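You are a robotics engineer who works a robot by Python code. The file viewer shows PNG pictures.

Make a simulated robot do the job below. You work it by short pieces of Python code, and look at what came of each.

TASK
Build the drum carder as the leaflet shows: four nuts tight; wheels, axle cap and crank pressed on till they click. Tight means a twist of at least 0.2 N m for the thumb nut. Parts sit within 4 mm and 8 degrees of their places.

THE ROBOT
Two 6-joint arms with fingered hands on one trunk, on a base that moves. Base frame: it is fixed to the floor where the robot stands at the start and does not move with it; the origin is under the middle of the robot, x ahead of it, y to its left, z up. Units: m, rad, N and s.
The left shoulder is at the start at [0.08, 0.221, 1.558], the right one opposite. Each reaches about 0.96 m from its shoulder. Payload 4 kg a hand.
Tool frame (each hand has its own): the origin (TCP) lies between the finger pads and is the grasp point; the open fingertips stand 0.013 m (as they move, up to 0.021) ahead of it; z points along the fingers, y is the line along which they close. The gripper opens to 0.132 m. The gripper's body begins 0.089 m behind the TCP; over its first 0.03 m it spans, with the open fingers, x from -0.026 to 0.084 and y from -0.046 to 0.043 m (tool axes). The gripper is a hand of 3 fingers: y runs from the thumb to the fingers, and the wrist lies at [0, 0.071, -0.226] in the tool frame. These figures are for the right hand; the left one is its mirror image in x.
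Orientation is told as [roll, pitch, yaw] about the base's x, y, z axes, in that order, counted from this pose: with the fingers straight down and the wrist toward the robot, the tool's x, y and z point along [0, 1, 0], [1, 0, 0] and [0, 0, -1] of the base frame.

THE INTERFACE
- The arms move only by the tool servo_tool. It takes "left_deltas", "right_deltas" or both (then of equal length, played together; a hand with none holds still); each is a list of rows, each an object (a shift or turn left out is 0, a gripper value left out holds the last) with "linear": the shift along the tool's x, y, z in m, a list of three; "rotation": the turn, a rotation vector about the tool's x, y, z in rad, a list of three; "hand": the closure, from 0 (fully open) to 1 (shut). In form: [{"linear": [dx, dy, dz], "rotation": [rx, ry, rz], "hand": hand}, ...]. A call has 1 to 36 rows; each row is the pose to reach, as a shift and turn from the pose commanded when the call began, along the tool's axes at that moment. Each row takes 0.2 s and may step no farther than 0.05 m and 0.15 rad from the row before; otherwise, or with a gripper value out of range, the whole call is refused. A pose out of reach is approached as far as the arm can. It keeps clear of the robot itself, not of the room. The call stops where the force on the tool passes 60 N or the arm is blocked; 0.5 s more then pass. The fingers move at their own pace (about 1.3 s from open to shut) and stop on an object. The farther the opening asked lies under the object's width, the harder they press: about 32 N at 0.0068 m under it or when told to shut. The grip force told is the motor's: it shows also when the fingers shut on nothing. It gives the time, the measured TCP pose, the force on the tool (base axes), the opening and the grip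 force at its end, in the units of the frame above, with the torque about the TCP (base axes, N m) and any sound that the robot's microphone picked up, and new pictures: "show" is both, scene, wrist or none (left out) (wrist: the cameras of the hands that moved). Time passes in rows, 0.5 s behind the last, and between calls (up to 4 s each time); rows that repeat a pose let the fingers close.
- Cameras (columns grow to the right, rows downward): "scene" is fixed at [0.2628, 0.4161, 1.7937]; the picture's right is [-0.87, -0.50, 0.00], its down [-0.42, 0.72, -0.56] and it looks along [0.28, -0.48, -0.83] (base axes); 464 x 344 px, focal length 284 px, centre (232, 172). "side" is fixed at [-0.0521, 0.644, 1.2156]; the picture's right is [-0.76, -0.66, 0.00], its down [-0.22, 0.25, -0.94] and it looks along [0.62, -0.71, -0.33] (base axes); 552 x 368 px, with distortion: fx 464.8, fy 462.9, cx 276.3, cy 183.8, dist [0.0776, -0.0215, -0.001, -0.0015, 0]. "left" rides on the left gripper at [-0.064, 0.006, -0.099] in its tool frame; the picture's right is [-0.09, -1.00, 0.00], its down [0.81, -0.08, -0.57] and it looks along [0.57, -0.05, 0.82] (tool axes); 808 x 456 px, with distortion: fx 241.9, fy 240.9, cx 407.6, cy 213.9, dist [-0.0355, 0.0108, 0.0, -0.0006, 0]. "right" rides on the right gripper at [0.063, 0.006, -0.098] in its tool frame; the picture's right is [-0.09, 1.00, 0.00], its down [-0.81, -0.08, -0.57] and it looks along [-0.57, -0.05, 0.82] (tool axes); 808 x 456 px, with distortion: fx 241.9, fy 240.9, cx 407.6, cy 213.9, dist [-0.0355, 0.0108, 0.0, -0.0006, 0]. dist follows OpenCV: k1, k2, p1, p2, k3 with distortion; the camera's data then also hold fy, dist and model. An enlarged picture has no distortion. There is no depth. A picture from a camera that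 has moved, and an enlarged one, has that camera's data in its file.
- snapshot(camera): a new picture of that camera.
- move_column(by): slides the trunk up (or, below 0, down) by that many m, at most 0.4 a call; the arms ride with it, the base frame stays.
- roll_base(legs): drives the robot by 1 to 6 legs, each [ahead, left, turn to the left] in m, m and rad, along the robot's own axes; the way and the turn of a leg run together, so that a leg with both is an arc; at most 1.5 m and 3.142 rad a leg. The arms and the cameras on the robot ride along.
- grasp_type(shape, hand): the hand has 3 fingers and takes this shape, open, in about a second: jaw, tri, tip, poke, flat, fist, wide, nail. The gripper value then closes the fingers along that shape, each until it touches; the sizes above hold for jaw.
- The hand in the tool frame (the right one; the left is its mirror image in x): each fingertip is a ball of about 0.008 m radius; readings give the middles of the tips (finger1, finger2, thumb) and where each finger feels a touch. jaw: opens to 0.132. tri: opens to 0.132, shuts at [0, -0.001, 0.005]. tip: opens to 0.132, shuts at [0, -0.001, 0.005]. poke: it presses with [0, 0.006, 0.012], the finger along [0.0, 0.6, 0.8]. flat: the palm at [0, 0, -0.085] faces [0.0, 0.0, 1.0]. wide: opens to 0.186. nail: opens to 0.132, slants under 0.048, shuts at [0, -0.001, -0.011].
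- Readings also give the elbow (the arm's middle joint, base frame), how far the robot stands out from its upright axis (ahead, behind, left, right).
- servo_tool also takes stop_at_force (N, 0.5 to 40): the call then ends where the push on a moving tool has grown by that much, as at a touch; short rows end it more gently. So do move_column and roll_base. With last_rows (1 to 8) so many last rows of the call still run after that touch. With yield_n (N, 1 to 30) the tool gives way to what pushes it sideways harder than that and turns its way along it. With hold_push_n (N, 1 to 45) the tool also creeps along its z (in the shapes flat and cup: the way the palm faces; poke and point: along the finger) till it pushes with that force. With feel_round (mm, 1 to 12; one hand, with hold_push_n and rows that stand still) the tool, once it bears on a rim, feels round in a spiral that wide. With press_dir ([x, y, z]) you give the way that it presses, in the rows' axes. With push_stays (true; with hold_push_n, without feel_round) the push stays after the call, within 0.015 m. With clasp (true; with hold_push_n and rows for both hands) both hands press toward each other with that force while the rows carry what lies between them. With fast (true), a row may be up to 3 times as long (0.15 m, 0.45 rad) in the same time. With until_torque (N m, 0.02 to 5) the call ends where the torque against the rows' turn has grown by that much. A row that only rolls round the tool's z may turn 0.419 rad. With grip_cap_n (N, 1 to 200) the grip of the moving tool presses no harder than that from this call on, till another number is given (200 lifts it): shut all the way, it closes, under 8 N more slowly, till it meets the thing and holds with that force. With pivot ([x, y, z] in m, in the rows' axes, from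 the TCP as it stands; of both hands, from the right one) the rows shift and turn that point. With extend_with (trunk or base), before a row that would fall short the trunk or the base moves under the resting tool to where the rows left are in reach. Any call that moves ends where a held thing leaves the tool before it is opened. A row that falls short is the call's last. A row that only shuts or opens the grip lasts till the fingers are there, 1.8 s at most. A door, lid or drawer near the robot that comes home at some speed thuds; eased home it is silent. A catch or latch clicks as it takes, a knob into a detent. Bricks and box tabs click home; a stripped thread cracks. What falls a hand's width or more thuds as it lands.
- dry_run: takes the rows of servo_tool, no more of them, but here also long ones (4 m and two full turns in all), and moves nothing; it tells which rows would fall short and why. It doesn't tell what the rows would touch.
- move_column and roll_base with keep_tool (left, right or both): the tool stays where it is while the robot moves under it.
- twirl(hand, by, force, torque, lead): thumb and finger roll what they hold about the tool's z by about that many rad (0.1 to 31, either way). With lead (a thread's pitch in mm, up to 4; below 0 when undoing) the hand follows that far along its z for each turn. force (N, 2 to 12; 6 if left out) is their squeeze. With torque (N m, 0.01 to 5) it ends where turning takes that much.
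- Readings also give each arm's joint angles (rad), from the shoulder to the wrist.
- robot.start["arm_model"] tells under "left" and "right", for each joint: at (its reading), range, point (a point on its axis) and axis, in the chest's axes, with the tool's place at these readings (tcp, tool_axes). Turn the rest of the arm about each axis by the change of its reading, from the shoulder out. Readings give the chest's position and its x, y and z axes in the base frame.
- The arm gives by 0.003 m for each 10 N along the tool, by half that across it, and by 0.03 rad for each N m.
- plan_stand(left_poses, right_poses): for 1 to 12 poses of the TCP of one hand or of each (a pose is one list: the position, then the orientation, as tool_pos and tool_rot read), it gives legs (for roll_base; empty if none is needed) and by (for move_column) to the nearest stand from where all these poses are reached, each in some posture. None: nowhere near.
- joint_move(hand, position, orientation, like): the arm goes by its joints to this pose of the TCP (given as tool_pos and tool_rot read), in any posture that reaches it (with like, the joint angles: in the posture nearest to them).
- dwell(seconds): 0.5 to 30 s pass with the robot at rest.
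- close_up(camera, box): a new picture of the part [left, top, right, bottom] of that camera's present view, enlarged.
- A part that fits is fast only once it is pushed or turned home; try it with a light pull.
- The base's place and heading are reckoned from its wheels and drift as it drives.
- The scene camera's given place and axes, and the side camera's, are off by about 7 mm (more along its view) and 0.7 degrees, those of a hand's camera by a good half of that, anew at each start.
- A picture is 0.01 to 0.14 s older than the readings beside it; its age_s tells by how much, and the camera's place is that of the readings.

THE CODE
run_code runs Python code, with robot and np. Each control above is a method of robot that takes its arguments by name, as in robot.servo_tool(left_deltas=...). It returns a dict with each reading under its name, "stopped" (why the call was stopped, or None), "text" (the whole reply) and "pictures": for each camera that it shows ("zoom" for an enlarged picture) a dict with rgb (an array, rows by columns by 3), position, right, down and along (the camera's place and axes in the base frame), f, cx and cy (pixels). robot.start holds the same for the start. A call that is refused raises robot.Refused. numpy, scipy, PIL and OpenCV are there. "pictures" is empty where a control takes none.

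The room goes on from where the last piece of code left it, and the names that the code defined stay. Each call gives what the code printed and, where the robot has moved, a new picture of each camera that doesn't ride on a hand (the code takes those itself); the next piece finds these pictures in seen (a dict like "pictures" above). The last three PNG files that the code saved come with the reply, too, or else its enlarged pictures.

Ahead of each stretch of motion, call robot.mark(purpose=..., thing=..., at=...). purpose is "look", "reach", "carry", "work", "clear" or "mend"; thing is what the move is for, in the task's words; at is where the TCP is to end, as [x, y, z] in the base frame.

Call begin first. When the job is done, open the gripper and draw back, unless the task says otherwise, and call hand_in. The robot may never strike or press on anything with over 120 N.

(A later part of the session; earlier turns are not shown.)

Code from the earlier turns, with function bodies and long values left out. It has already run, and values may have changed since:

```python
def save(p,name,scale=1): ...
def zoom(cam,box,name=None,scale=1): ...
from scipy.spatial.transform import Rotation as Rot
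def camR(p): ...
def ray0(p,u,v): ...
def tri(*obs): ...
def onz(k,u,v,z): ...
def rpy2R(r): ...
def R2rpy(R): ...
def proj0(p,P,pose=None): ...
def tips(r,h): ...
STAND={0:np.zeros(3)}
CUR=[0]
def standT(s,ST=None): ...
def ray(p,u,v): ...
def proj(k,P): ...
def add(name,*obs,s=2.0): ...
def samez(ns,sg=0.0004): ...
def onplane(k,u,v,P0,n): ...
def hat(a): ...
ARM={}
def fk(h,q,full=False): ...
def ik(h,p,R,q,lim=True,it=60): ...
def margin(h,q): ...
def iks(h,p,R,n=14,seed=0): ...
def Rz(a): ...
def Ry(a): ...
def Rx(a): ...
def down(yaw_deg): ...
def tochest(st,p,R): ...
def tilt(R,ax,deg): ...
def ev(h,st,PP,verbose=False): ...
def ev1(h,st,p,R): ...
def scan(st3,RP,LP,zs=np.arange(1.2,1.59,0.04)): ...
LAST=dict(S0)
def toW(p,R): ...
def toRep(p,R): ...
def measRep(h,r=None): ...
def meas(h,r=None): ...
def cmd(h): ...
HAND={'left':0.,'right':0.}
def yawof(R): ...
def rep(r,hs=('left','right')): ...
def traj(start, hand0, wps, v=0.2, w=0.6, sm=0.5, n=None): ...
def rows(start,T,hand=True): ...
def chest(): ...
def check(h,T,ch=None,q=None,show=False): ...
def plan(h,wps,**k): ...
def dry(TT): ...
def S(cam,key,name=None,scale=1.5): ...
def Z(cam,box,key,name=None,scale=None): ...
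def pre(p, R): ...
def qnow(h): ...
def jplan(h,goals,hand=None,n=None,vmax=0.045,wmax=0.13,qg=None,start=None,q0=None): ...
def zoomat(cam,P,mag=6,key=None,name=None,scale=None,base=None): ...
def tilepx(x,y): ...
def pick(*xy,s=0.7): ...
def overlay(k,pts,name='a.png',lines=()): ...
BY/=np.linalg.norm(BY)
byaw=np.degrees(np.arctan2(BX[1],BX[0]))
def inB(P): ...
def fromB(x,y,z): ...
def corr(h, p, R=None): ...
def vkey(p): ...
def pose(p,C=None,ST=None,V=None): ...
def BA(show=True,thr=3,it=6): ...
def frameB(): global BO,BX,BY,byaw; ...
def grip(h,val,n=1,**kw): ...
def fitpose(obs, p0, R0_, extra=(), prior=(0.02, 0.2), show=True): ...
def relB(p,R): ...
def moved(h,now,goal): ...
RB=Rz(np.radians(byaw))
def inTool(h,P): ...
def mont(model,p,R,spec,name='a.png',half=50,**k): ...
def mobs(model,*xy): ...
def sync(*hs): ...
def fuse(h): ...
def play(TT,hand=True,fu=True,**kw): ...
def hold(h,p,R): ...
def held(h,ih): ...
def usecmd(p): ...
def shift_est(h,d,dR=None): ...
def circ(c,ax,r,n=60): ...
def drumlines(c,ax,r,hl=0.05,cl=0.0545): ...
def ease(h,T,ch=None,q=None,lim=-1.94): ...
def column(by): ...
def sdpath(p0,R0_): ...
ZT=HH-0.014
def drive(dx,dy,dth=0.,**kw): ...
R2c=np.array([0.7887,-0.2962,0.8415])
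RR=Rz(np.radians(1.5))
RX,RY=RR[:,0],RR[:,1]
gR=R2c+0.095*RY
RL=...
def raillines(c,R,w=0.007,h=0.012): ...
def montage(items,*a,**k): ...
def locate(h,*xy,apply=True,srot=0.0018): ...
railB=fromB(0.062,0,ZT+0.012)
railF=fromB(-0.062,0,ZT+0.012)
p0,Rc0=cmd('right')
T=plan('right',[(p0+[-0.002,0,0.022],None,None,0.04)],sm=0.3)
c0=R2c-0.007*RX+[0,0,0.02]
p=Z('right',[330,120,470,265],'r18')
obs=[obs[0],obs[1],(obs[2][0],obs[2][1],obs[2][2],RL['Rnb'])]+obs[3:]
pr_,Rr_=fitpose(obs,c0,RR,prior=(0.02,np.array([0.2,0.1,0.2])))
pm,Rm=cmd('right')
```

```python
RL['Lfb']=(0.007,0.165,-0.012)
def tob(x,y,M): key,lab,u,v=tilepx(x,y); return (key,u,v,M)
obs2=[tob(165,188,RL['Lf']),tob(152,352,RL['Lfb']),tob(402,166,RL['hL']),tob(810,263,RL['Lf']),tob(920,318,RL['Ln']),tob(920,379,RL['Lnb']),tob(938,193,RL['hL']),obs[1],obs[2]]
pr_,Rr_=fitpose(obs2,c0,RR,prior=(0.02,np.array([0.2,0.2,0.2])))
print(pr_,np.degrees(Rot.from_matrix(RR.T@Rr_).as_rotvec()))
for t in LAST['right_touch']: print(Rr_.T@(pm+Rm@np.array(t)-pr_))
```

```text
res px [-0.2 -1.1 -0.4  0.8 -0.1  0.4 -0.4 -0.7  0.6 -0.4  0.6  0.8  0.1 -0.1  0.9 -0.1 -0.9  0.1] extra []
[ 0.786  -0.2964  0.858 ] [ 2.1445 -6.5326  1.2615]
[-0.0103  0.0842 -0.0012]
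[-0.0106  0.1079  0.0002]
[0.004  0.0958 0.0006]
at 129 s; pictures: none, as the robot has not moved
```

```python
IHr=hold('right',pr_,Rr_); p0,Rc0=cmd('right')
p1,R1=moved('right',(pr_,Rr_),(railF+[0,0,0.025+0.008],RB))
robot.mark(purpose='carry',thing='rail',at=[float(x) for x in p1-[0,0,0.033]])
T=ease('right',plan('right',[(p0+[-0.03,0,0.06],tilt(Rc0,RX,-2.1),None,0.12),([0.62,-0.13,0.97],None),([0.53,0.03,0.99],tilt(R1,BY,-4)),(p1+[0,-0.04,0.04],R1),(p1,None,None,0.07)],v=0.17)); check('right',T)
r=robot.dry_run(right_deltas=rows(cmd('right'),T)); print(r['text'])
if 'fall short' not in r['text']:
    r=play({'right':T}); print('cmd-meas',cmd('right')[0]-meas('right')[0])
    pr_,Rr_=held('right',IHr)
    RL.update(Rfb=(0.007,-0.165,-0.012))
    mont(RL,pr_,Rr_,[('side','Ln Lf Lnb hL Rn hR'),('scene','Ln Lf Lnb hL Rn hR')],'a.png',half=40)
    S('right','r19','b.png')
```

```text
check right 26 rows; margin(row,joint) (np.float64(0.052), 2, 5) max dq 0.13 ik err 0.0 q end [-0.83  0.75  1.03 -0.57 -1.62 -1.96]
every row is in reach
right fingertips at the last pose, as now bent (base frame): [[0.491, 0.257, 0.949], [0.493, 0.281, 0.948], [0.517, 0.267, 0.949]]
t 135.1 stopped: None | chest z 1.3931
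  right [0.5062 0.2664 0.9493] rpy [  2.23  -6.25 175.3 ] F [-0.9, -0.1, 0.5] T [0.05, 0.04, 0.0] w 0.0193 gf 32.2 q [-0.84  0.74  1.06 -0.57 -1.63 -1.96]
  > right_touch: [[0.0114, 0.0068, 0.0024], [-0.0118, 0.0073, 0.0027], [0.0002, -0.0069, 0.0011]]
  > right joints allow a turn about the tool's z of: [0.873, -1.047]
cmd-meas [ 0.0015 -0.      0.0011]
at 135 s; pictures: scene, side, a.png, b.png
```

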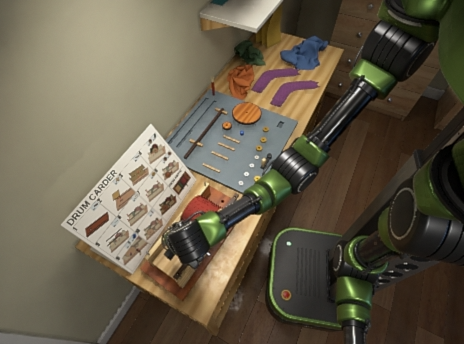

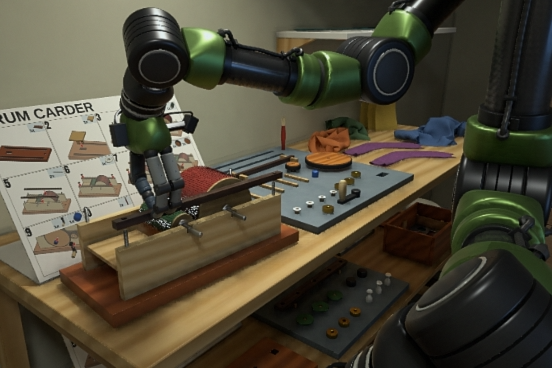

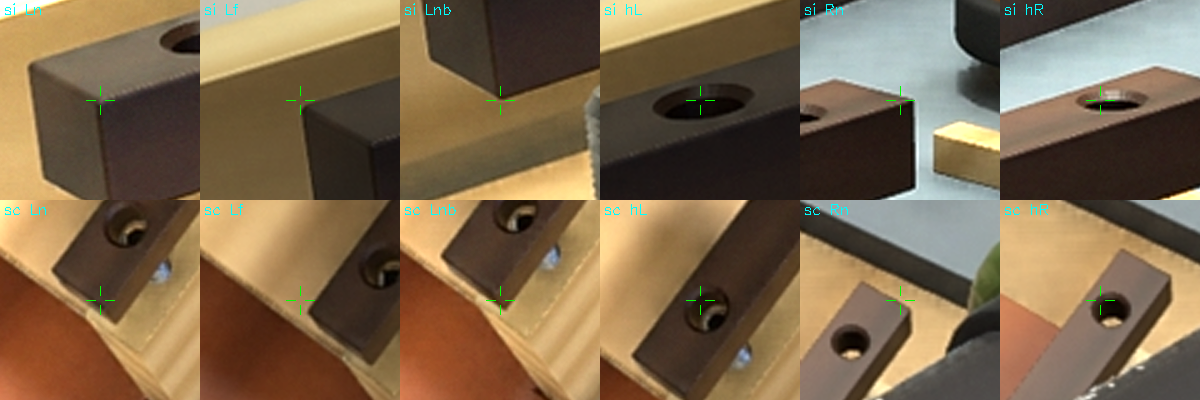

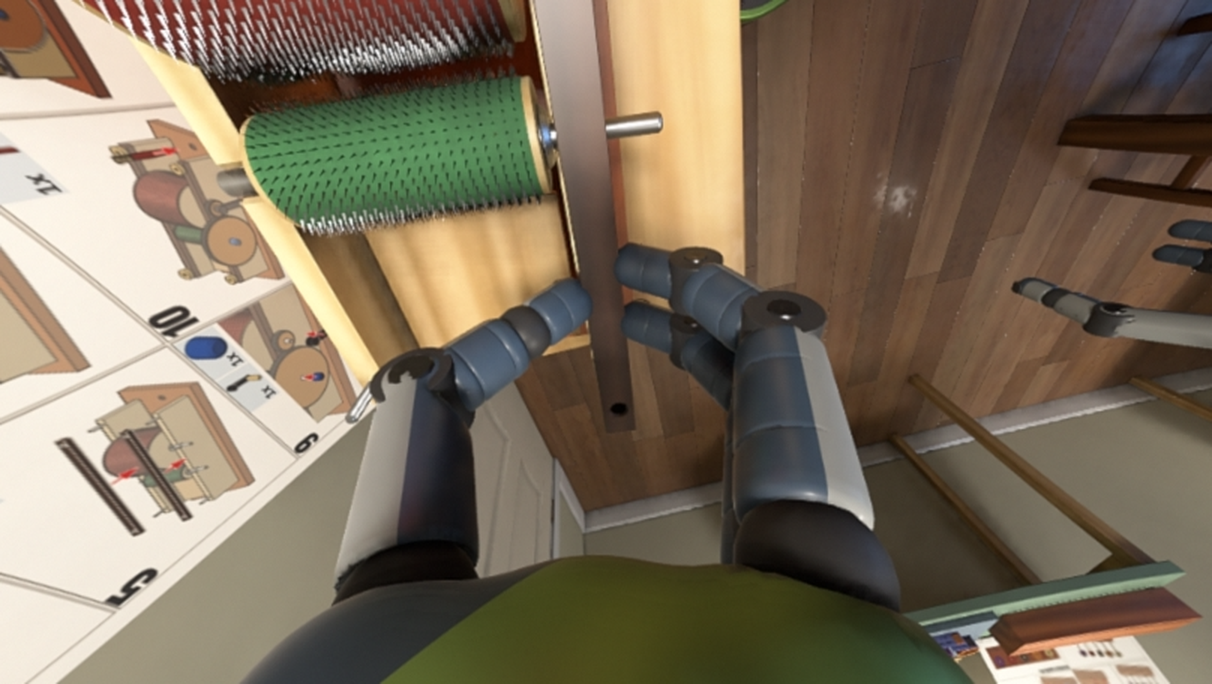

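```python
obs=mobs(RL,(101,98),(303,107),(501,99),(703,102),(914,98),(1112,101),(105,311),(308,313),(502,309),(708,310),(911,311),(1111,310))
pr_,Rr_=fitpose(obs,pr_,Rr_); print(relB(pr_,Rr_))
for n in('hL','hR'): print(n,inB(pr_+Rr_@(np.array(RL[n])-[0,0,0.012])))
ST={'FL':fromB(-0.062,0.1505,ZT+0.025),'FR':fromB(-0.062,-0.1505,ZT+0.025),'BL':fromB(0.062,0.1505,ZT+0.025),'BR':fromB(0.062,-0.1505,ZT+0.025)}
montage([(c,n,ST[n]) for c in('side','scene') for n in ST],'a.png',half=25,cols=4)
```

```text
res px [-0.2  0.4 -0.7 -1.1  0.8  0.8 -0.5 -0.2  0.1  0.4  0.7  0.   0.  -0.1 -0.9 -0.8  2.   1.2 -0.9  0.3 -0.2 -1.1 -0.3 -0.4] extra []
(array([-65.3,   1. , 126. ]), array([ 0.01,  2.24, -0.19]))
hL [-0.0652  0.1516  0.114 ]
hR [-0.0663 -0.1494  0.114 ]
at 135 s; pictures: a.png
```

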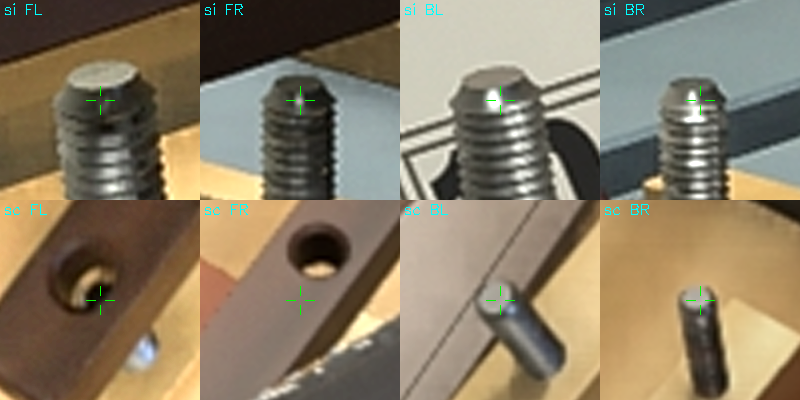

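```python
import inspect
print(RL); print(ST)
print(cmd('right'),HAND)
print(pr_,Rr_)
```

```text
{'hL': (0, 0.1505, 0), 'hR': (0, -0.1505, 0), 'Ln': (-0.007, 0.165, 0), 'Lf': (0.007, 0.165, 0), 'Rn': (-0.007, -0.165, 0), 'Rf': (0.007, -0.165, 0), 'Lnb': (-0.007, 0.165, -0.012), 'Rnb': (-0.007, -0.165, -0.012), 'Lfb': (0.007, 0.165, -0.012), 'Rfb': (0.007, -0.165, -0.012)}
{'FL': array([0.5133, 0.3213, 0.9296]), 'FR': array([0.4961, 0.0208, 0.9296]), 'BL': array([0.6371, 0.3142, 0.9296]), 'BR': array([0.6199, 0.0137, 0.9296])}
(array([0.5076, 0.2664, 0.9504]), array([[-0.0772, -0.9903, -0.1153],
       [-0.9963,  0.0811, -0.0296],
       [ 0.0386,  0.1126, -0.9929]])) {'left': 0.20000000000000284, 'right': 1.0}
[0.5015 0.1723 0.9503] [[ 0.9974  0.0607  0.0391]
 [-0.0607  0.9982 -0.0024]
 [-0.0391  0.0001  0.9992]]
at 135 s; pictures: none, as the robot has not moved
```

```python
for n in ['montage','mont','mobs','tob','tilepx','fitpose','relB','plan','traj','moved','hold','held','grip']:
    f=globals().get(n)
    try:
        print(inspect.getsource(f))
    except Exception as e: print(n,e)
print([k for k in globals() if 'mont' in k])
S('scene','c0','a.png',2); S('side','c1','b.png',2); S('right','c2','c.png',1.5)
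```

```text
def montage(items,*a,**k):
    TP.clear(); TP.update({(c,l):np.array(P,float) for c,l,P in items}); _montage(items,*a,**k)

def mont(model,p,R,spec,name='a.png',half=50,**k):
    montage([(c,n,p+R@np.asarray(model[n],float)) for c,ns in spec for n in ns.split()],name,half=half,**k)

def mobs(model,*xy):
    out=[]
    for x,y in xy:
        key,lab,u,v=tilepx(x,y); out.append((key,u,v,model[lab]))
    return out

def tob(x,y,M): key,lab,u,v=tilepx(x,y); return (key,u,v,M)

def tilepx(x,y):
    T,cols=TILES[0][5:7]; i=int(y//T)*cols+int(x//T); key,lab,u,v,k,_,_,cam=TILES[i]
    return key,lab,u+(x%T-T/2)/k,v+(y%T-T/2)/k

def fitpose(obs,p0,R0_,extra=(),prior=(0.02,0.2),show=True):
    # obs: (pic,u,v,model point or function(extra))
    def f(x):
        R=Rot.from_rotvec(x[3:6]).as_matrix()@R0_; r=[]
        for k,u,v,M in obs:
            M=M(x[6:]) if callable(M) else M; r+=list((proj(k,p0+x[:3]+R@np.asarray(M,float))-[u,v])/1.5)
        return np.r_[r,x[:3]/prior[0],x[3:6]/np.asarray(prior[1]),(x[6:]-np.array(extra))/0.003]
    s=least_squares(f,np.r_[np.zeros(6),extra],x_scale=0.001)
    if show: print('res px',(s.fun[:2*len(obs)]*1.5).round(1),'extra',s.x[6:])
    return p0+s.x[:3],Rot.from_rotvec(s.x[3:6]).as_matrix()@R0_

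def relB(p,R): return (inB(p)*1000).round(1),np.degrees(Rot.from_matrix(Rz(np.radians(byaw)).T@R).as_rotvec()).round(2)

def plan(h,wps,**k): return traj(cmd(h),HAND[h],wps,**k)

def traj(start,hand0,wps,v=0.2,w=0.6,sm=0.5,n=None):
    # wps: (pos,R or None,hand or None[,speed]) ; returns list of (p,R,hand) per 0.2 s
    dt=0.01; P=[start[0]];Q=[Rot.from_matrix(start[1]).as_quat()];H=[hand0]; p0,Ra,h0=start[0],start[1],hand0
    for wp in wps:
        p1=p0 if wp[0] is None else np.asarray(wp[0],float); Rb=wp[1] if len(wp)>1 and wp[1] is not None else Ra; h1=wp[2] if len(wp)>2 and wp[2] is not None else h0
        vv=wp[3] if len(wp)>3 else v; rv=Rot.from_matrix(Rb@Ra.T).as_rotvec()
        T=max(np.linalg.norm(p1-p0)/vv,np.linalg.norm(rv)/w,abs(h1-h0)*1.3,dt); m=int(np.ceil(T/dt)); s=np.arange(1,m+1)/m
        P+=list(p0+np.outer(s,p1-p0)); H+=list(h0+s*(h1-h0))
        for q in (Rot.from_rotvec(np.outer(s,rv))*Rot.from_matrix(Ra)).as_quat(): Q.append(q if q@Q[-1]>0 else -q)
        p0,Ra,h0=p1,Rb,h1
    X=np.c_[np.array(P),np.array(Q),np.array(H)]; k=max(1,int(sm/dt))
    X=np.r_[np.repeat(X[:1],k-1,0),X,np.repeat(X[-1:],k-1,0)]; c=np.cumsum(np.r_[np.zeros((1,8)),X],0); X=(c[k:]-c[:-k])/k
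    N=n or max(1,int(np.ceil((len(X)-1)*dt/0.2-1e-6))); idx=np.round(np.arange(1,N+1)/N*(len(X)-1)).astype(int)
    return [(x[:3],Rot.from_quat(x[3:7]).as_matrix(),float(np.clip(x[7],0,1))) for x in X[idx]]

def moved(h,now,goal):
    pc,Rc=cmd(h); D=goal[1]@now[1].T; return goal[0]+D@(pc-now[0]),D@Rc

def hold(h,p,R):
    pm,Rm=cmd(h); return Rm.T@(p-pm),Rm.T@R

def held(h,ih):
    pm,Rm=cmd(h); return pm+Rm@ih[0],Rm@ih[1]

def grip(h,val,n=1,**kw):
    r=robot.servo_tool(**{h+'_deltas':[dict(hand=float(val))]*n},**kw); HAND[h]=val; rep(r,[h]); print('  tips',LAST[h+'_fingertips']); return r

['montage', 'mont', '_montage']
at 135 s; pictures: a.png, b.png, c.png
```

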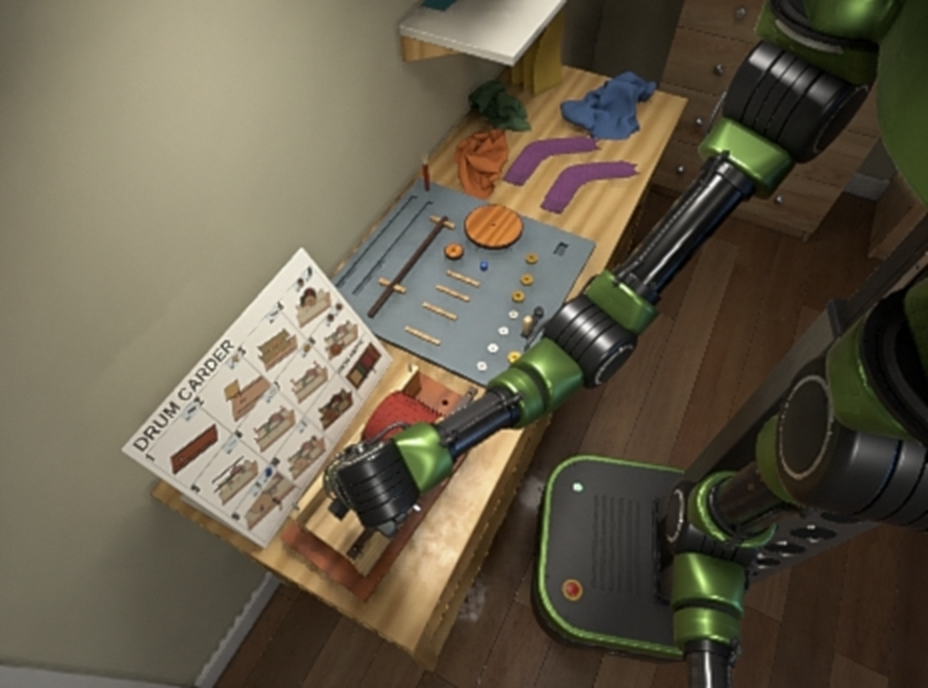

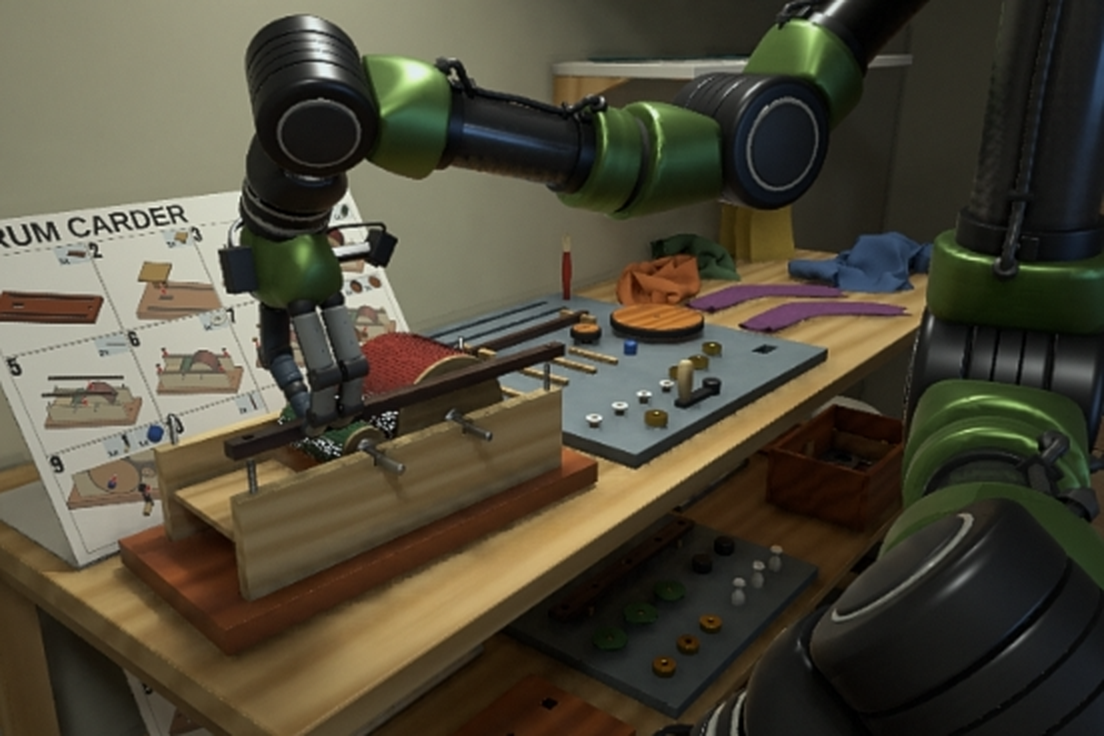

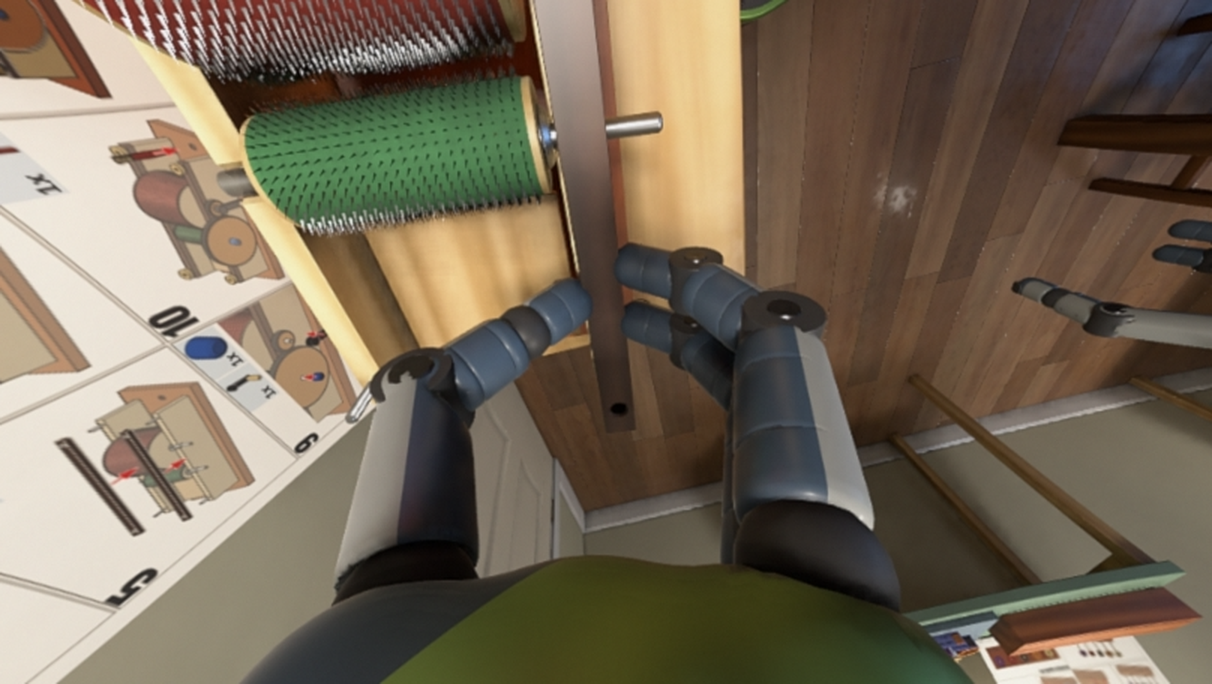

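```python
railF=fromB(-0.062,0,ZT+0.012); railB=fromB(0.062,0,ZT+0.012)
ih=hold('right',pr_,Rr_)
pg,Rg=moved('right',(pr_,Rr_),(railF+[0,0,0.029],RB))
robot.mark(purpose='carry',thing='rail',at=[float(x) for x in moved('right',(pr_,Rr_),(railF,RB))[0]])
r=play({'right':plan('right',[(pg,Rg,None)],v=0.02,w=0.1,sm=0.3)})
pr_,Rr_=held('right',ih); print(relB(pr_,Rr_))
RL2=dict(RL); RL2.update(sL=RB.T@(fromB(-0.062,0.1505,ZT+0.0265)-pr_),sR=RB.T@(fromB(-0.062,-0.1505,ZT+0.0265)-pr_))
mont(RL2,pr_,Rr_,[('side','hL hR Ln Lnb Lf Rn Rf Rnb sL sR'),('scene','hL hR Ln Lf Rn Rf'),('right','hL Ln Lf')],half=40)
```

```text
t 136.3 stopped: None | chest z 1.3932
  right [0.5098 0.2647 0.9467] rpy [  2.06  -4.13 175.75] F [-0.8, -0.3, -0.3] T [0.02, 0.0, -0.03] w 0.0196 gf 31.5 q [-0.84  0.73  1.07 -0.61 -1.61 -1.95]
  > right_touch: [[0.0116, 0.0074, 0.0021], [-0.0124, 0.0076, 0.0028], [-0.0002, -0.0069, 0.001]]
  > right joints allow a turn about the tool's z of: [0.873, -1.047]
(array([-62.1,  -0.1, 121.4]), array([ 0.02, -0.02,  0.04]))
at 136 s; pictures: scene, side, a.png
```

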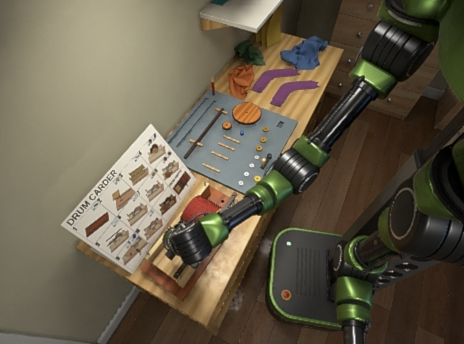

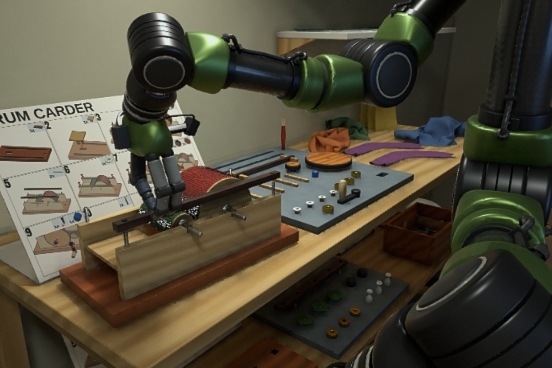

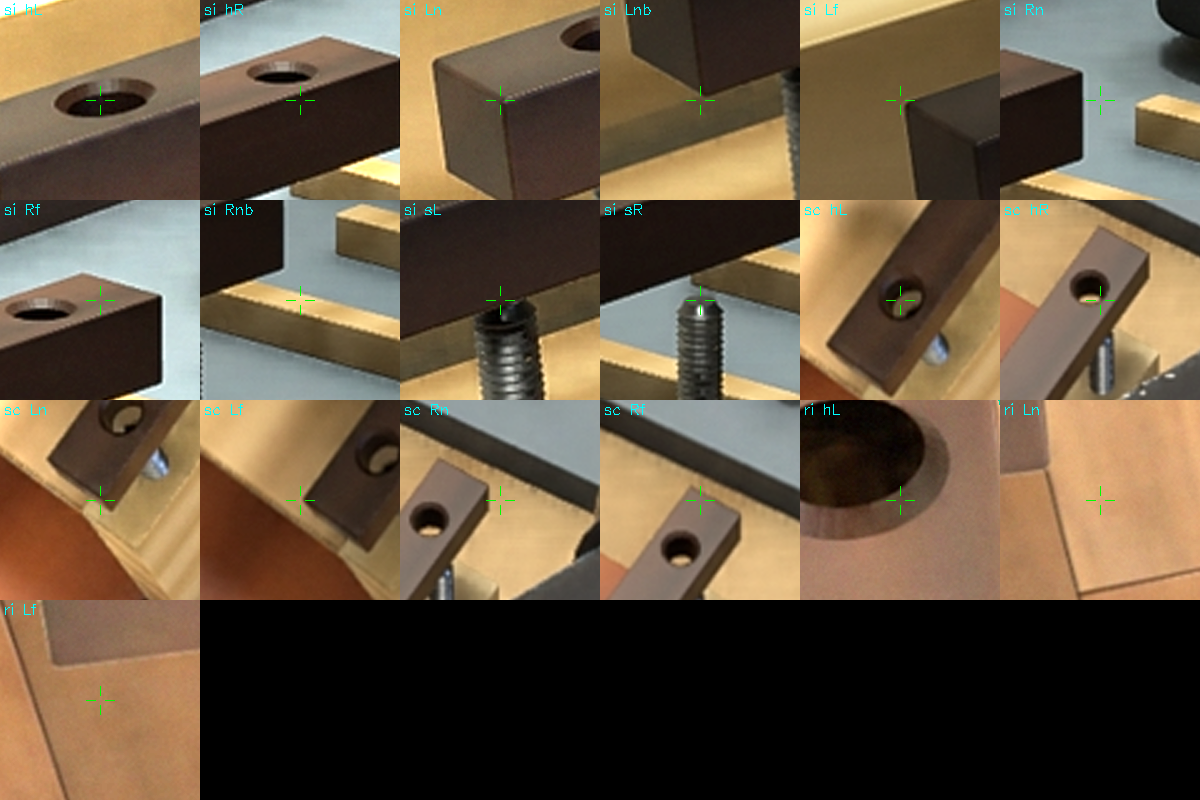

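```python
ob=mobs(RL2,(105,97),(283,72),(505,102),(703,95),(905,103),(1082,72),(83,273),(283,268),(901,297),(1089,285),(305,498),(488,482),(691,487))
pr_,Rr_=fitpose(ob,pr_,Rr_); print(relB(pr_,Rr_))
for n in('hL','hR'): print(n,(inB(pr_+Rr_@(np.array(RL[n])+[0,0,-0.012]))*1000).round(1))
# studs
montage([(c,n,fromB(-0.062,y,ZT+dz)) for c in('side','scene') for n,y,dz in(('L_tip',0.1505,0.0265),('L_foot',0.1505,0),('R_tip',-0.1505,0.0265),('R_foot',-0.1505,0))],half=40,T=300,cols=4)
```

```text
res px [-0.5  0.4  0.2  0.   0.2 -1.1  1.5  1.6 -0.4 -1.   0.4 -0.6 -0.2 -0.5  0.4  1.  -0.1  0.2 -0.1  0.3 -1.4  0.2  0.1  1.1 -1.3 -0.7] extra []
(array([-60.3,  -0.5, 122.8]), array([-0.52,  0.26,  0.64]))
hL [-62.1 149.8 109.5]
hR [ -58.7 -151.1  112.2]
at 136 s; pictures: a.png
```

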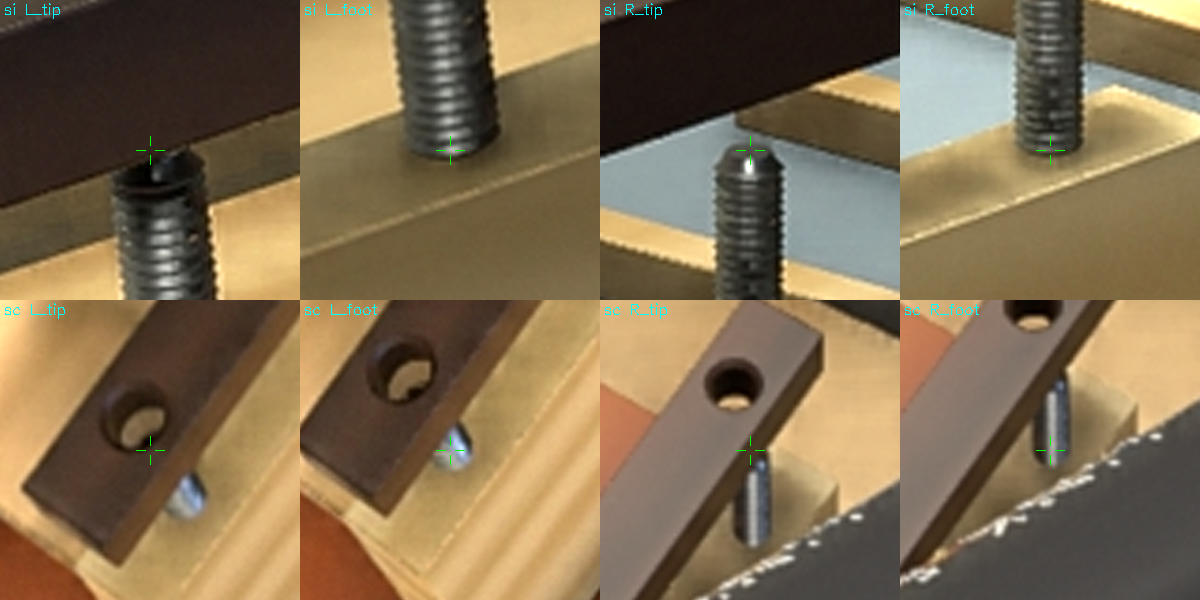

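```python
ih=hold('right',pr_,Rr_)
goalp=railF+[0,0,0.0285]-0.0003*BY
pg,Rg=moved('right',(pr_,Rr_),(goalp,RB))
r=play({'right':plan('right',[(pg,Rg,None)],v=0.02,w=0.05,sm=0.2)},fu=False)
pr_,Rr_=held('right',ih); print(relB(pr_,Rr_))
mont(RL,pr_,Rr_,[('side','hL hR Ln Lnb Lf Rn Rf Rnb'),('scene','hL hR Lf Rn')],half=40)
```

```text
t 137.0 stopped: None | chest z 1.3931
  right [0.5097 0.2651 0.9443] rpy [  1.49  -4.01 175.18] F [-0.6, 0.5, -0.3] T [0.01, 0.01, -0.02] w 0.0196 gf 31.5 q [-0.85  0.72  1.08 -0.61 -1.61 -1.94]
  > right_touch: [[0.0109, 0.0076, 0.0019], [-0.0114, 0.0072, 0.0038], [0.0003, -0.0068, 0.001]]
  > right joints allow a turn about the tool's z of: [0.873, -1.047]
(array([-62. ,  -0.3, 120.8]), array([ 0., -0., -0.]))
at 137 s; pictures: scene, side, a.png
```

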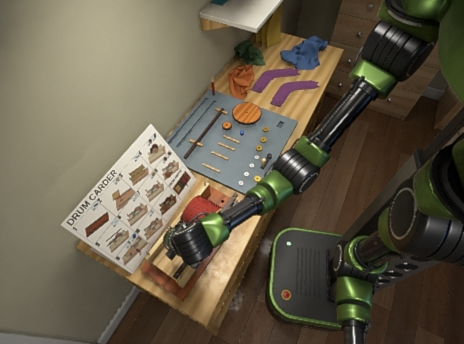

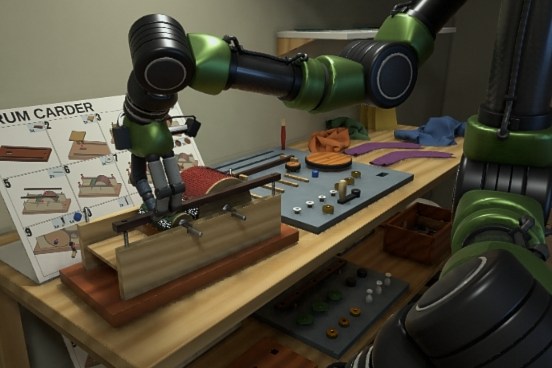

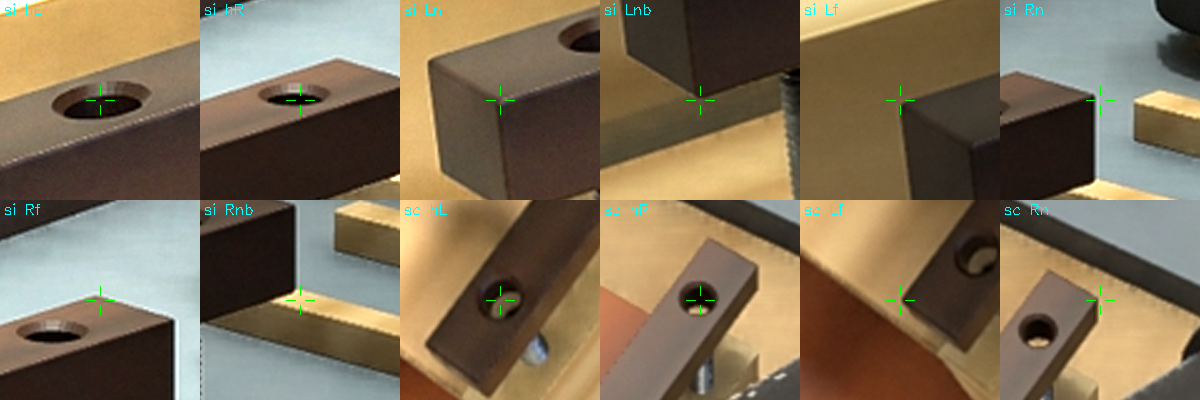

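```python
p0,R0=cmd('right'); R1=Rz(np.radians(-0.08))@R0
r=play({'right':plan('right',[(p0+[0,0,-0.003],R1,None,0.012),(p0+[0,0,-0.014],R1,None,0.015)],sm=0.3)},fu=False,stop_at_force=4)
pr_,Rr_=held('right',ih); print(relB(pr_,Rr_))
mont(RL,pr_,Rr_,[('side','hL hR Ln Lnb Lf Rn Rf Rnb'),('scene','hL hR Lf Rn')],half=60)
```

```text
t 138.8 stopped: None | chest z 1.3931
  right [0.5097 0.2663 0.9317] rpy [  1.49  -4.01 175.18] F [-1.1, -0.3, -0.5] T [0.03, 0.0, 0.01] w 0.0196 gf 32.2 q [-0.85  0.72  1.04 -0.61 -1.58 -1.92]
  > right_touch: [[0.0108, 0.0068, 0.0019], [-0.0114, 0.0072, 0.003], [-0.0001, -0.0071, 0.0013]]
  > right joints allow a turn about the tool's z of: [0.873, -1.047]
(array([-62.1,  -0.3, 106.8]), array([ 0.  ,  0.  , -0.08]))
at 139 s; pictures: scene, side, a.png
```

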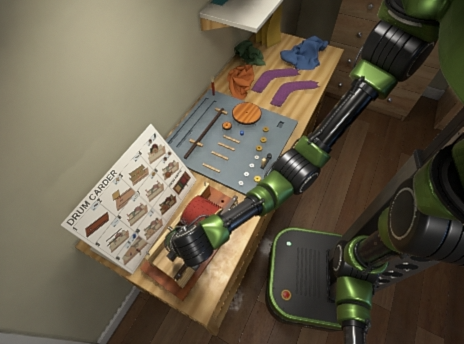

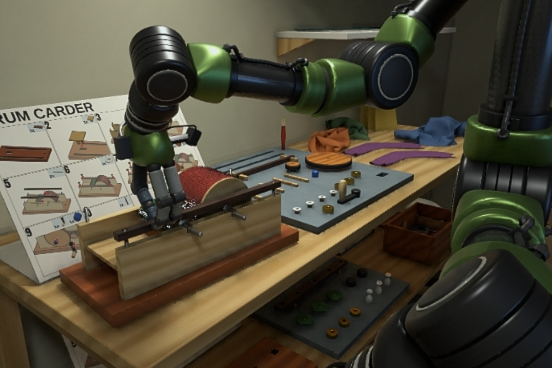

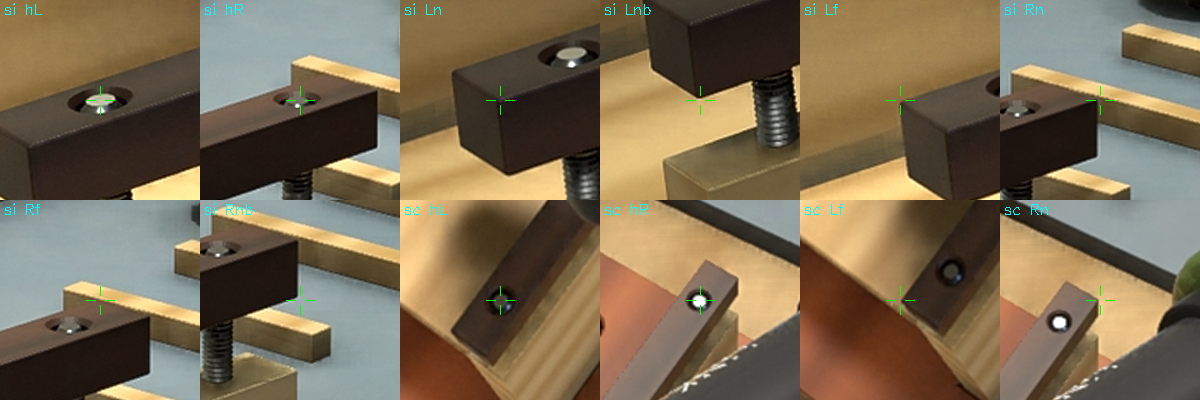

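```python
p0,R0=cmd('right')
r=play({'right':plan('right',[(p0+[0,0,-0.0155],R0,None,0.022)],sm=0.3)},fu=False,stop_at_force=4)
pr_,Rr_=held('right',ih); print(relB(pr_,Rr_))
mont(RL,railF,RB,[('side','hL hR Lnb Rnb'),('scene','hL hR')],half=60)
```

```text
t 140.1 stopped: None | chest z 1.3932
  right [0.51   0.2647 0.9167] rpy [  1.49  -4.01 175.18] F [-1.2, -0.3, 2.9] T [-0.01, -0.01, 0.02] w 0.0196 gf 32.0 q [-0.85  0.71  1.01 -0.61 -1.55 -1.9 ]
  > right_touch: [[0.0106, 0.0078, 0.0019], [-0.0114, 0.0072, 0.0025], [-0.0005, -0.0072, 0.0011]]
  > right joints allow a turn about the tool's z of: [0.698, -1.047]
(array([-62.1,  -0.3,  91.3]), array([ 0.  ,  0.  , -0.08]))
at 140 s; pictures: scene, side, a.png
```

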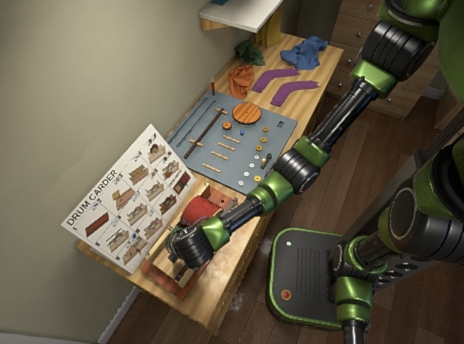

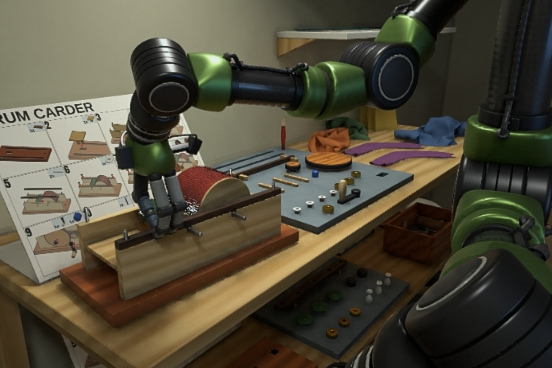

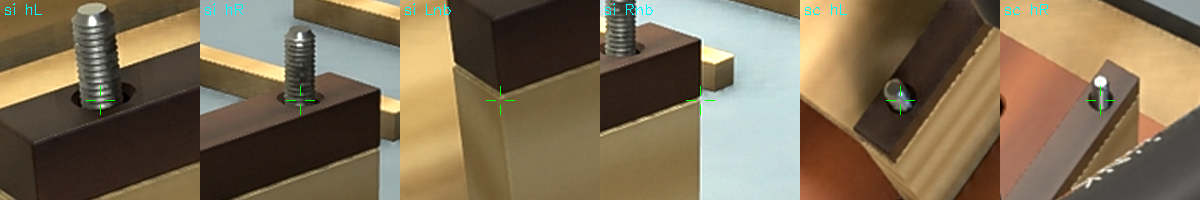

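```python
Y=np.array([0,1.,0]); X=np.array([1.,0,0])
print(LAST['robot x, y, heading'],STAND[CUR[0]],LAST['chest position'])
st=(0.078,-0.123,np.degrees(0.364))
RP={'pick':(np.array([0.8056,-0.226,0.832]),down(181.5)),
    'roll':(np.array([0.82,-0.216,0.842]),tilt(down(181.5),Y,-55)),
    'regrip':(np.array([0.824,-0.151,0.84]),down(181.5)),
    'place':(fromB(0.062,0.097,ZT+0.010),down(180+byaw)),
    'over':(fromB(0.062,0.097,ZT+0.045),down(180+byaw)),
    'over5':(fromB(0.062,0.097,ZT+0.045),tilt(down(180+byaw),X,8)),
    'transit':(np.array([0.66,0.1,1.0]),down(180)),
    'cur':cmd('right')}
scan(st,RP,{},zs=np.arange(1.25,1.42,0.02))
montage([(c,l,P) for c in('scene','side') for l,P in [('Ltop',np.array([0.8064-0.165*np.sin(np.radians(1.4)),-0.0935,0.8315])),('Rtop',np.array([0.8064+0.165*np.sin(np.radians(1.4)),-0.4233,0.8315])),('blkL',np.array([0.826,-0.185,0.8295])),('blkR',np.array([0.832,-0.4055,0.8295]))]],half=70,T=300,cols=4)
```

```text
[0.0775, -0.1234, 0.364] [ 0.0025 -0.0029  0.0015] [0.0816, -0.1201, 1.3932]
(0.078, -0.123, np.float64(20.855663742761966)) z [1.25 1.27 1.29 1.31 1.33 1.35 1.37 1.39 1.41]
  right  pick        -    -    -    -    -    -    -  0.06   - 
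  right  roll      0.29 0.35 0.40 0.46 0.52 0.57 0.63 0.69 0.75
  right  regrip      -    -    -    -    -    -    -    -    - 
  right  place       -    -    -    -    -    -    -    -    - 
  right  over      0.06 0.15   -    -    -    -    -    -    - 
  right  over5       -  0.02 0.06 0.10 0.14 0.20 0.27   -    - 
  right  transit     -    -    -    -    -    -    -    -    - 
  right  cur       0.19 0.23 0.26 0.30 0.34 0.38 0.42 0.47 0.52
at 140 s; pictures: a.png
```

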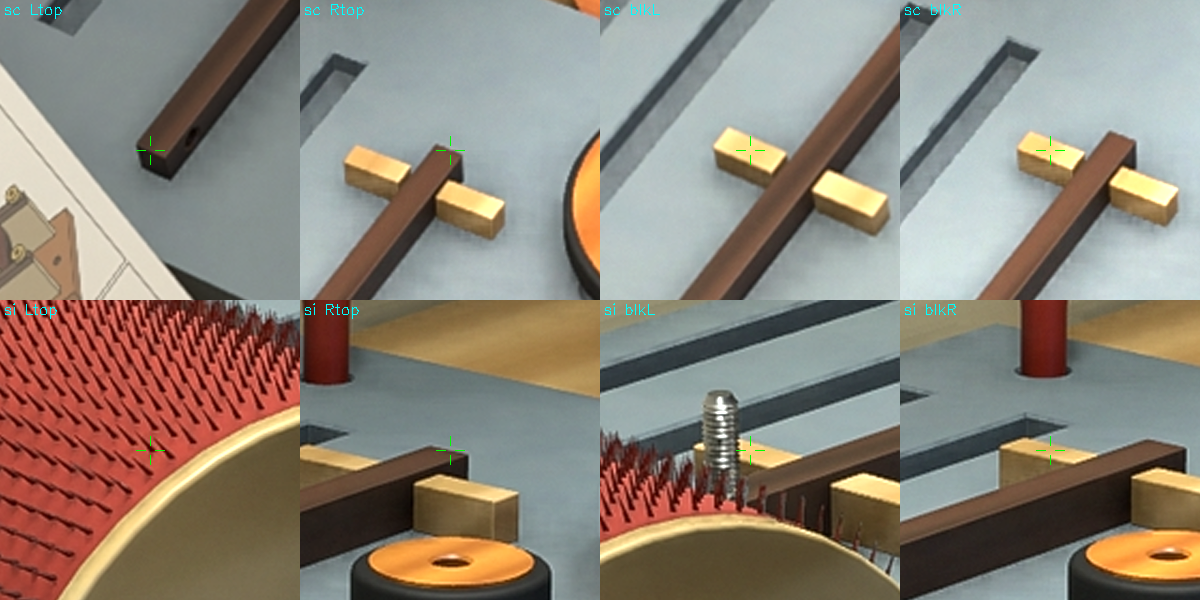

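```python
print(ARM['right'])
pc,Rc=chest()
def qof(h,p,R,dz=0,q=None,ch=None):
    pc,Rc=ch or chest(); pc=pc+[0,0,dz]; q=qnow(h) if q is None else q
    ps,Rs=fk(h,q); ps,Rs=Rc@ps+pc,Rc@Rs
    for a,b,_ in traj((ps,Rs),0,[(p,R)],v=0.3,w=1,sm=0.01): q,e=ik(h,Rc.T@(a-pc),Rc.T@b,q,lim=False)
    return q,e
for n,(p,R) in RP.items():
    for dz in(0,-0.05,-0.1):
        q,e=qof('right',p,R,dz); print(n,dz,q.round(2),round(e,4),margin('right',q).min().round(2))
```

```text
{'ax': [array([ 0.0026, -0.0008, -1.    ]), array([-0.7823, -0.6229, -0.0015]), array([-0.7823, -0.6229, -0.0015]), array([ 0.6228, -0.7822,  0.0172]), array([-0.6596, -0.5131,  0.5492]), array([-0.6395, -0.0007, -0.7688])], 'K': [array([[ 0.    ,  1.    , -0.0008],
       [-1.    ,  0.    , -0.0026],
       [ 0.0008,  0.0026,  0.    ]]), array([[ 0.    ,  0.0015, -0.6229],
       [-0.0015,  0.    ,  0.7823],
       [ 0.6229, -0.7823,  0.    ]]), array([[ 0.    ,  0.0015, -0.6229],
       [-0.0015,  0.    ,  0.7823],
       [ 0.6229, -0.7823,  0.    ]]), array([[ 0.    , -0.0172, -0.7822],
       [ 0.0172,  0.    , -0.6228],
       [ 0.7822,  0.6228,  0.    ]]), array([[ 0.    , -0.5492, -0.5131],
       [ 0.5492,  0.    ,  0.6596],
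       [ 0.5131, -0.6596,  0.    ]]), array([[ 0.    ,  0.7688, -0.0007],
       [-0.7688,  0.    ,  0.6395],
       [ 0.0007, -0.6395,  0.    ]])], 'pt': [array([ 0.0756, -0.2194,  0.1041]), array([ 0.0759, -0.2195,  0.0005]), array([ 0.1524, -0.3147, -0.356 ]), array([ 0.221 , -0.4008, -0.3921]), array([ 0.3659, -0.5827, -0.3881]), array([ 0.3211, -0.5828, -0.4419])], 'q0': array([ 0.8983,  0.2269,  1.3589, -0.5829, -1.9944, -1.0315]), 'lo': array([-1.8675, -1.1519,  0.0349, -2.8623, -2.0071, -3.002 ]), 'hi': array([1.8675, 2.1642, 2.5656, 2.8623, 2.0071, 3.002 ]), 'tcp': array([ 0.2961, -0.5829, -0.614 ]), 'Rt': array([[ 0.    ,  1.    ,  0.0043],
       [ 1.    ,  0.    , -0.0009],
       [-0.0009,  0.0043, -1.    ]])}
pick 0 [ 0.26  0.84  0.52  0.13 -1.97  0.17] 0.0 0.03
pick -0.05 [ 0.26  0.77  0.8   0.15 -2.18  0.2 ] 0.0 -0.17
pick -0.1 [ 0.26  0.76  0.96  0.17 -2.33  0.23] 0.0 -0.32
roll 0 [ 0.19  0.15  1.51  0.   -1.31  0.2 ] 0.0 0.69
roll -0.05 [ 0.19  0.15  1.64  0.   -1.46  0.2 ] 0.0 0.55
roll -0.1 [ 0.19  0.18  1.76  0.   -1.6   0.2 ] 0.0 0.41
regrip 0 [ 0.15  1.07  0.09  0.18 -1.76  0.24] 0.0213 0.05
regrip -0.05 [ 0.15  0.95  0.47  0.21 -2.02  0.3 ] 0.0 -0.01
regrip -0.1 [ 0.15  0.9   0.73  0.23 -2.22  0.35] 0.0 -0.21
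place 0 [-0.52  1.31 -0.16  0.52 -1.5  -5.41] 0.0335 -2.41
place -0.05 [-0.52  1.3  -0.    0.53 -1.63 -5.33] 0.0215 -2.33
place -0.1 [-0.52  1.11  0.54  0.57 -1.92 -5.15] 0.0067 -2.15
over 0 [-0.52  1.35 -0.14  0.52 -1.55 -5.38] 0.0228 -2.38
over -0.05 [-0.52  1.07  0.57  0.57 -1.92 -5.15] 0.0097 -2.15
over -0.1 [-0.52  1.28  0.28  0.57 -1.85 -5.19] 0.0 -2.19
over5 0 [-0.49  1.16  0.21  0.62 -1.63 -5.39] 0.0001 -2.39
over5 -0.05 [-0.49  1.04  0.6   0.65 -1.85 -5.23] 0.0 -2.22
over5 -0.1 [-0.49  1.05  0.73  0.68 -1.96 -5.14] 0.0 -2.14
transit 0 [-0.32  0.76  1.17  0.61 -2.29 -5.2 ] 0.0 -2.2
transit -0.05 [-0.32  0.8   1.23  0.67 -2.38 -5.11] 0.0 -2.11
transit -0.1 [-0.32  0.86  1.27  0.74 -2.46 -5.01] 0.0 -2.01
cur 0 [-0.84  0.72  0.99 -0.61 -1.54 -1.89] 0.0 0.47
cur -0.05 [-0.84  0.73  1.11 -0.61 -1.65 -1.97] 0.0 0.36
cur -0.1 [-0.84  0.77  1.19 -0.62 -1.75 -2.04] 0.0 0.26
at 140 s; pictures: none, as the robot has not moved
```

```python
R0=np.array([[0,1.,0],[1,0,0],[0,0,-1]])
import types,builtins,dis
used=set()
def names(co):
    s={i.argval for i in dis.get_instructions(co) if i.opname=='LOAD_GLOBAL'}
    for c in co.co_consts:
        if isinstance(c,types.CodeType): s|=names(c)
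    return s
for k,f in list(globals().items()):
    if isinstance(f,types.FunctionType) and f.__globals__ is globals(): used|=names(f.__code__)
print(sorted(u for u in used if not hasattr(builtins,u) and not callable(globals().get(u))))
print(meas('right'),cmd('right'))
RP={'pick':(np.array([0.8056,-0.226,0.832]),down(181.5)),
    'roll':(np.array([0.82,-0.216,0.842]),tilt(down(181.5),Y,-55)),
    'regrip':(np.array([0.824,-0.151,0.84]),down(181.5)),
    'place':(fromB(0.062,0.097,ZT+0.010),down(180+byaw)),
    'over':(fromB(0.062,0.097,ZT+0.045),down(180+byaw)),
    'over5':(fromB(0.062,0.097,ZT+0.045),tilt(down(180+byaw),X,8)),
    'transit':(np.array([0.66,0.1,1.0]),down(180)),
    'cur':cmd('right')}
for n,(p,R) in RP.items():
    for dz in(0,-0.05,-0.1):
        q,e=qof('right',p,R,dz); print(n,dz,q.round(2),round(e,4),margin('right',q).min().round(2))
```

```text
['ARM', 'BO', 'BX', 'BY', 'CAL', 'CMD', 'CUR', 'EZ', 'HAND', 'IHs', 'Image', 'JI', 'KNOWN', 'LAST', 'MX', 'NRD', 'NZ', 'OBS', 'PICS', 'PT', 'R0', 'SA', 'SIZE', 'STAND', 'TILES', 'TP', 'VIEW', 'ZG', 'byaw', 'cv2', 'dis', 'nS', 'np', 'robot', 'types']
(array([0.51  , 0.2647, 0.9167]), array([[-0.0822, -0.994 , -0.0719],
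       [-0.9963,  0.0838, -0.02  ],
       [ 0.0259,  0.0699, -0.9972]])) (array([0.5098, 0.2654, 0.9152]), array([[-0.0875, -0.9936, -0.0713],
       [-0.9958,  0.0893, -0.0223],
       [ 0.0286,  0.0691, -0.9972]]))
pick 0 [ 0.22  0.34  1.35 -0.09 -1.   -3.  ] 0.0 0.0
pick -0.05 [ 0.22  0.36  1.47 -0.08 -1.14 -3.01] 0.0 -0.01
pick -0.1 [ 0.22  0.39  1.58 -0.08 -1.27 -3.03] 0.0 -0.02
roll 0 [ 0.13  0.01  1.35 -2.5  -0.36 -0.65] 0.0 0.36
roll -0.05 [ 0.13 -0.02  1.54 -2.14 -0.25 -1.02] 0.0 0.72
roll -0.1 [ 0.13 -0.03  1.7  -1.53 -0.21 -1.65] 0.0 0.87
regrip 0 [ 0.08  0.45  1.21 -0.19 -0.99 -2.84] 0.0 0.16
regrip -0.05 [ 0.08  0.45  1.35 -0.18 -1.13 -2.87] 0.0 0.13
regrip -0.1 [ 0.08  0.48  1.45 -0.17 -1.26 -2.89] 0.0 0.11
place 0 [-0.68  0.89  0.66 -0.64 -1.26 -1.93] 0.0 0.63
place -0.05 [-0.68  0.87  0.84 -0.62 -1.39 -2.02] 0.0 0.62
place -0.1 [-0.68  0.89  0.95 -0.61 -1.49 -2.1 ] 0.0 0.52
over 0 [-0.68  0.87  0.79 -0.63 -1.35 -2.  ] 0.0 0.66
over -0.05 [-0.68  0.88  0.92 -0.61 -1.46 -2.08] 0.0 0.55
over -0.1 [-0.68  0.92  1.   -0.61 -1.56 -2.14] 0.0 0.45
over5 0 [-0.66  0.76  1.   -0.55 -1.32 -2.  ] 0.0 0.69
over5 -0.05 [-0.66  0.78  1.1  -0.54 -1.43 -2.06] 0.0 0.58
over5 -0.1 [-0.65  0.82  1.17 -0.53 -1.52 -2.12] 0.0 0.48
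transit 0 [-0.48  0.53  1.57 -0.5  -1.58 -2.43] 0.0 0.42
transit -0.05 [-0.48  0.59  1.62 -0.5  -1.69 -2.49] 0.0 0.32
transit -0.1 [-0.48  0.66  1.66 -0.51 -1.78 -2.54] 0.0 0.23
cur 0 [-0.84  0.72  0.99 -0.61 -1.54 -1.89] 0.0 0.47
cur -0.05 [-0.84  0.73  1.11 -0.61 -1.65 -1.97] 0.0 0.36
cur -0.1 [-0.84  0.77  1.19 -0.62 -1.75 -2.04] 0.0 0.26
at 140 s; pictures: none, as the robot has not moved
```

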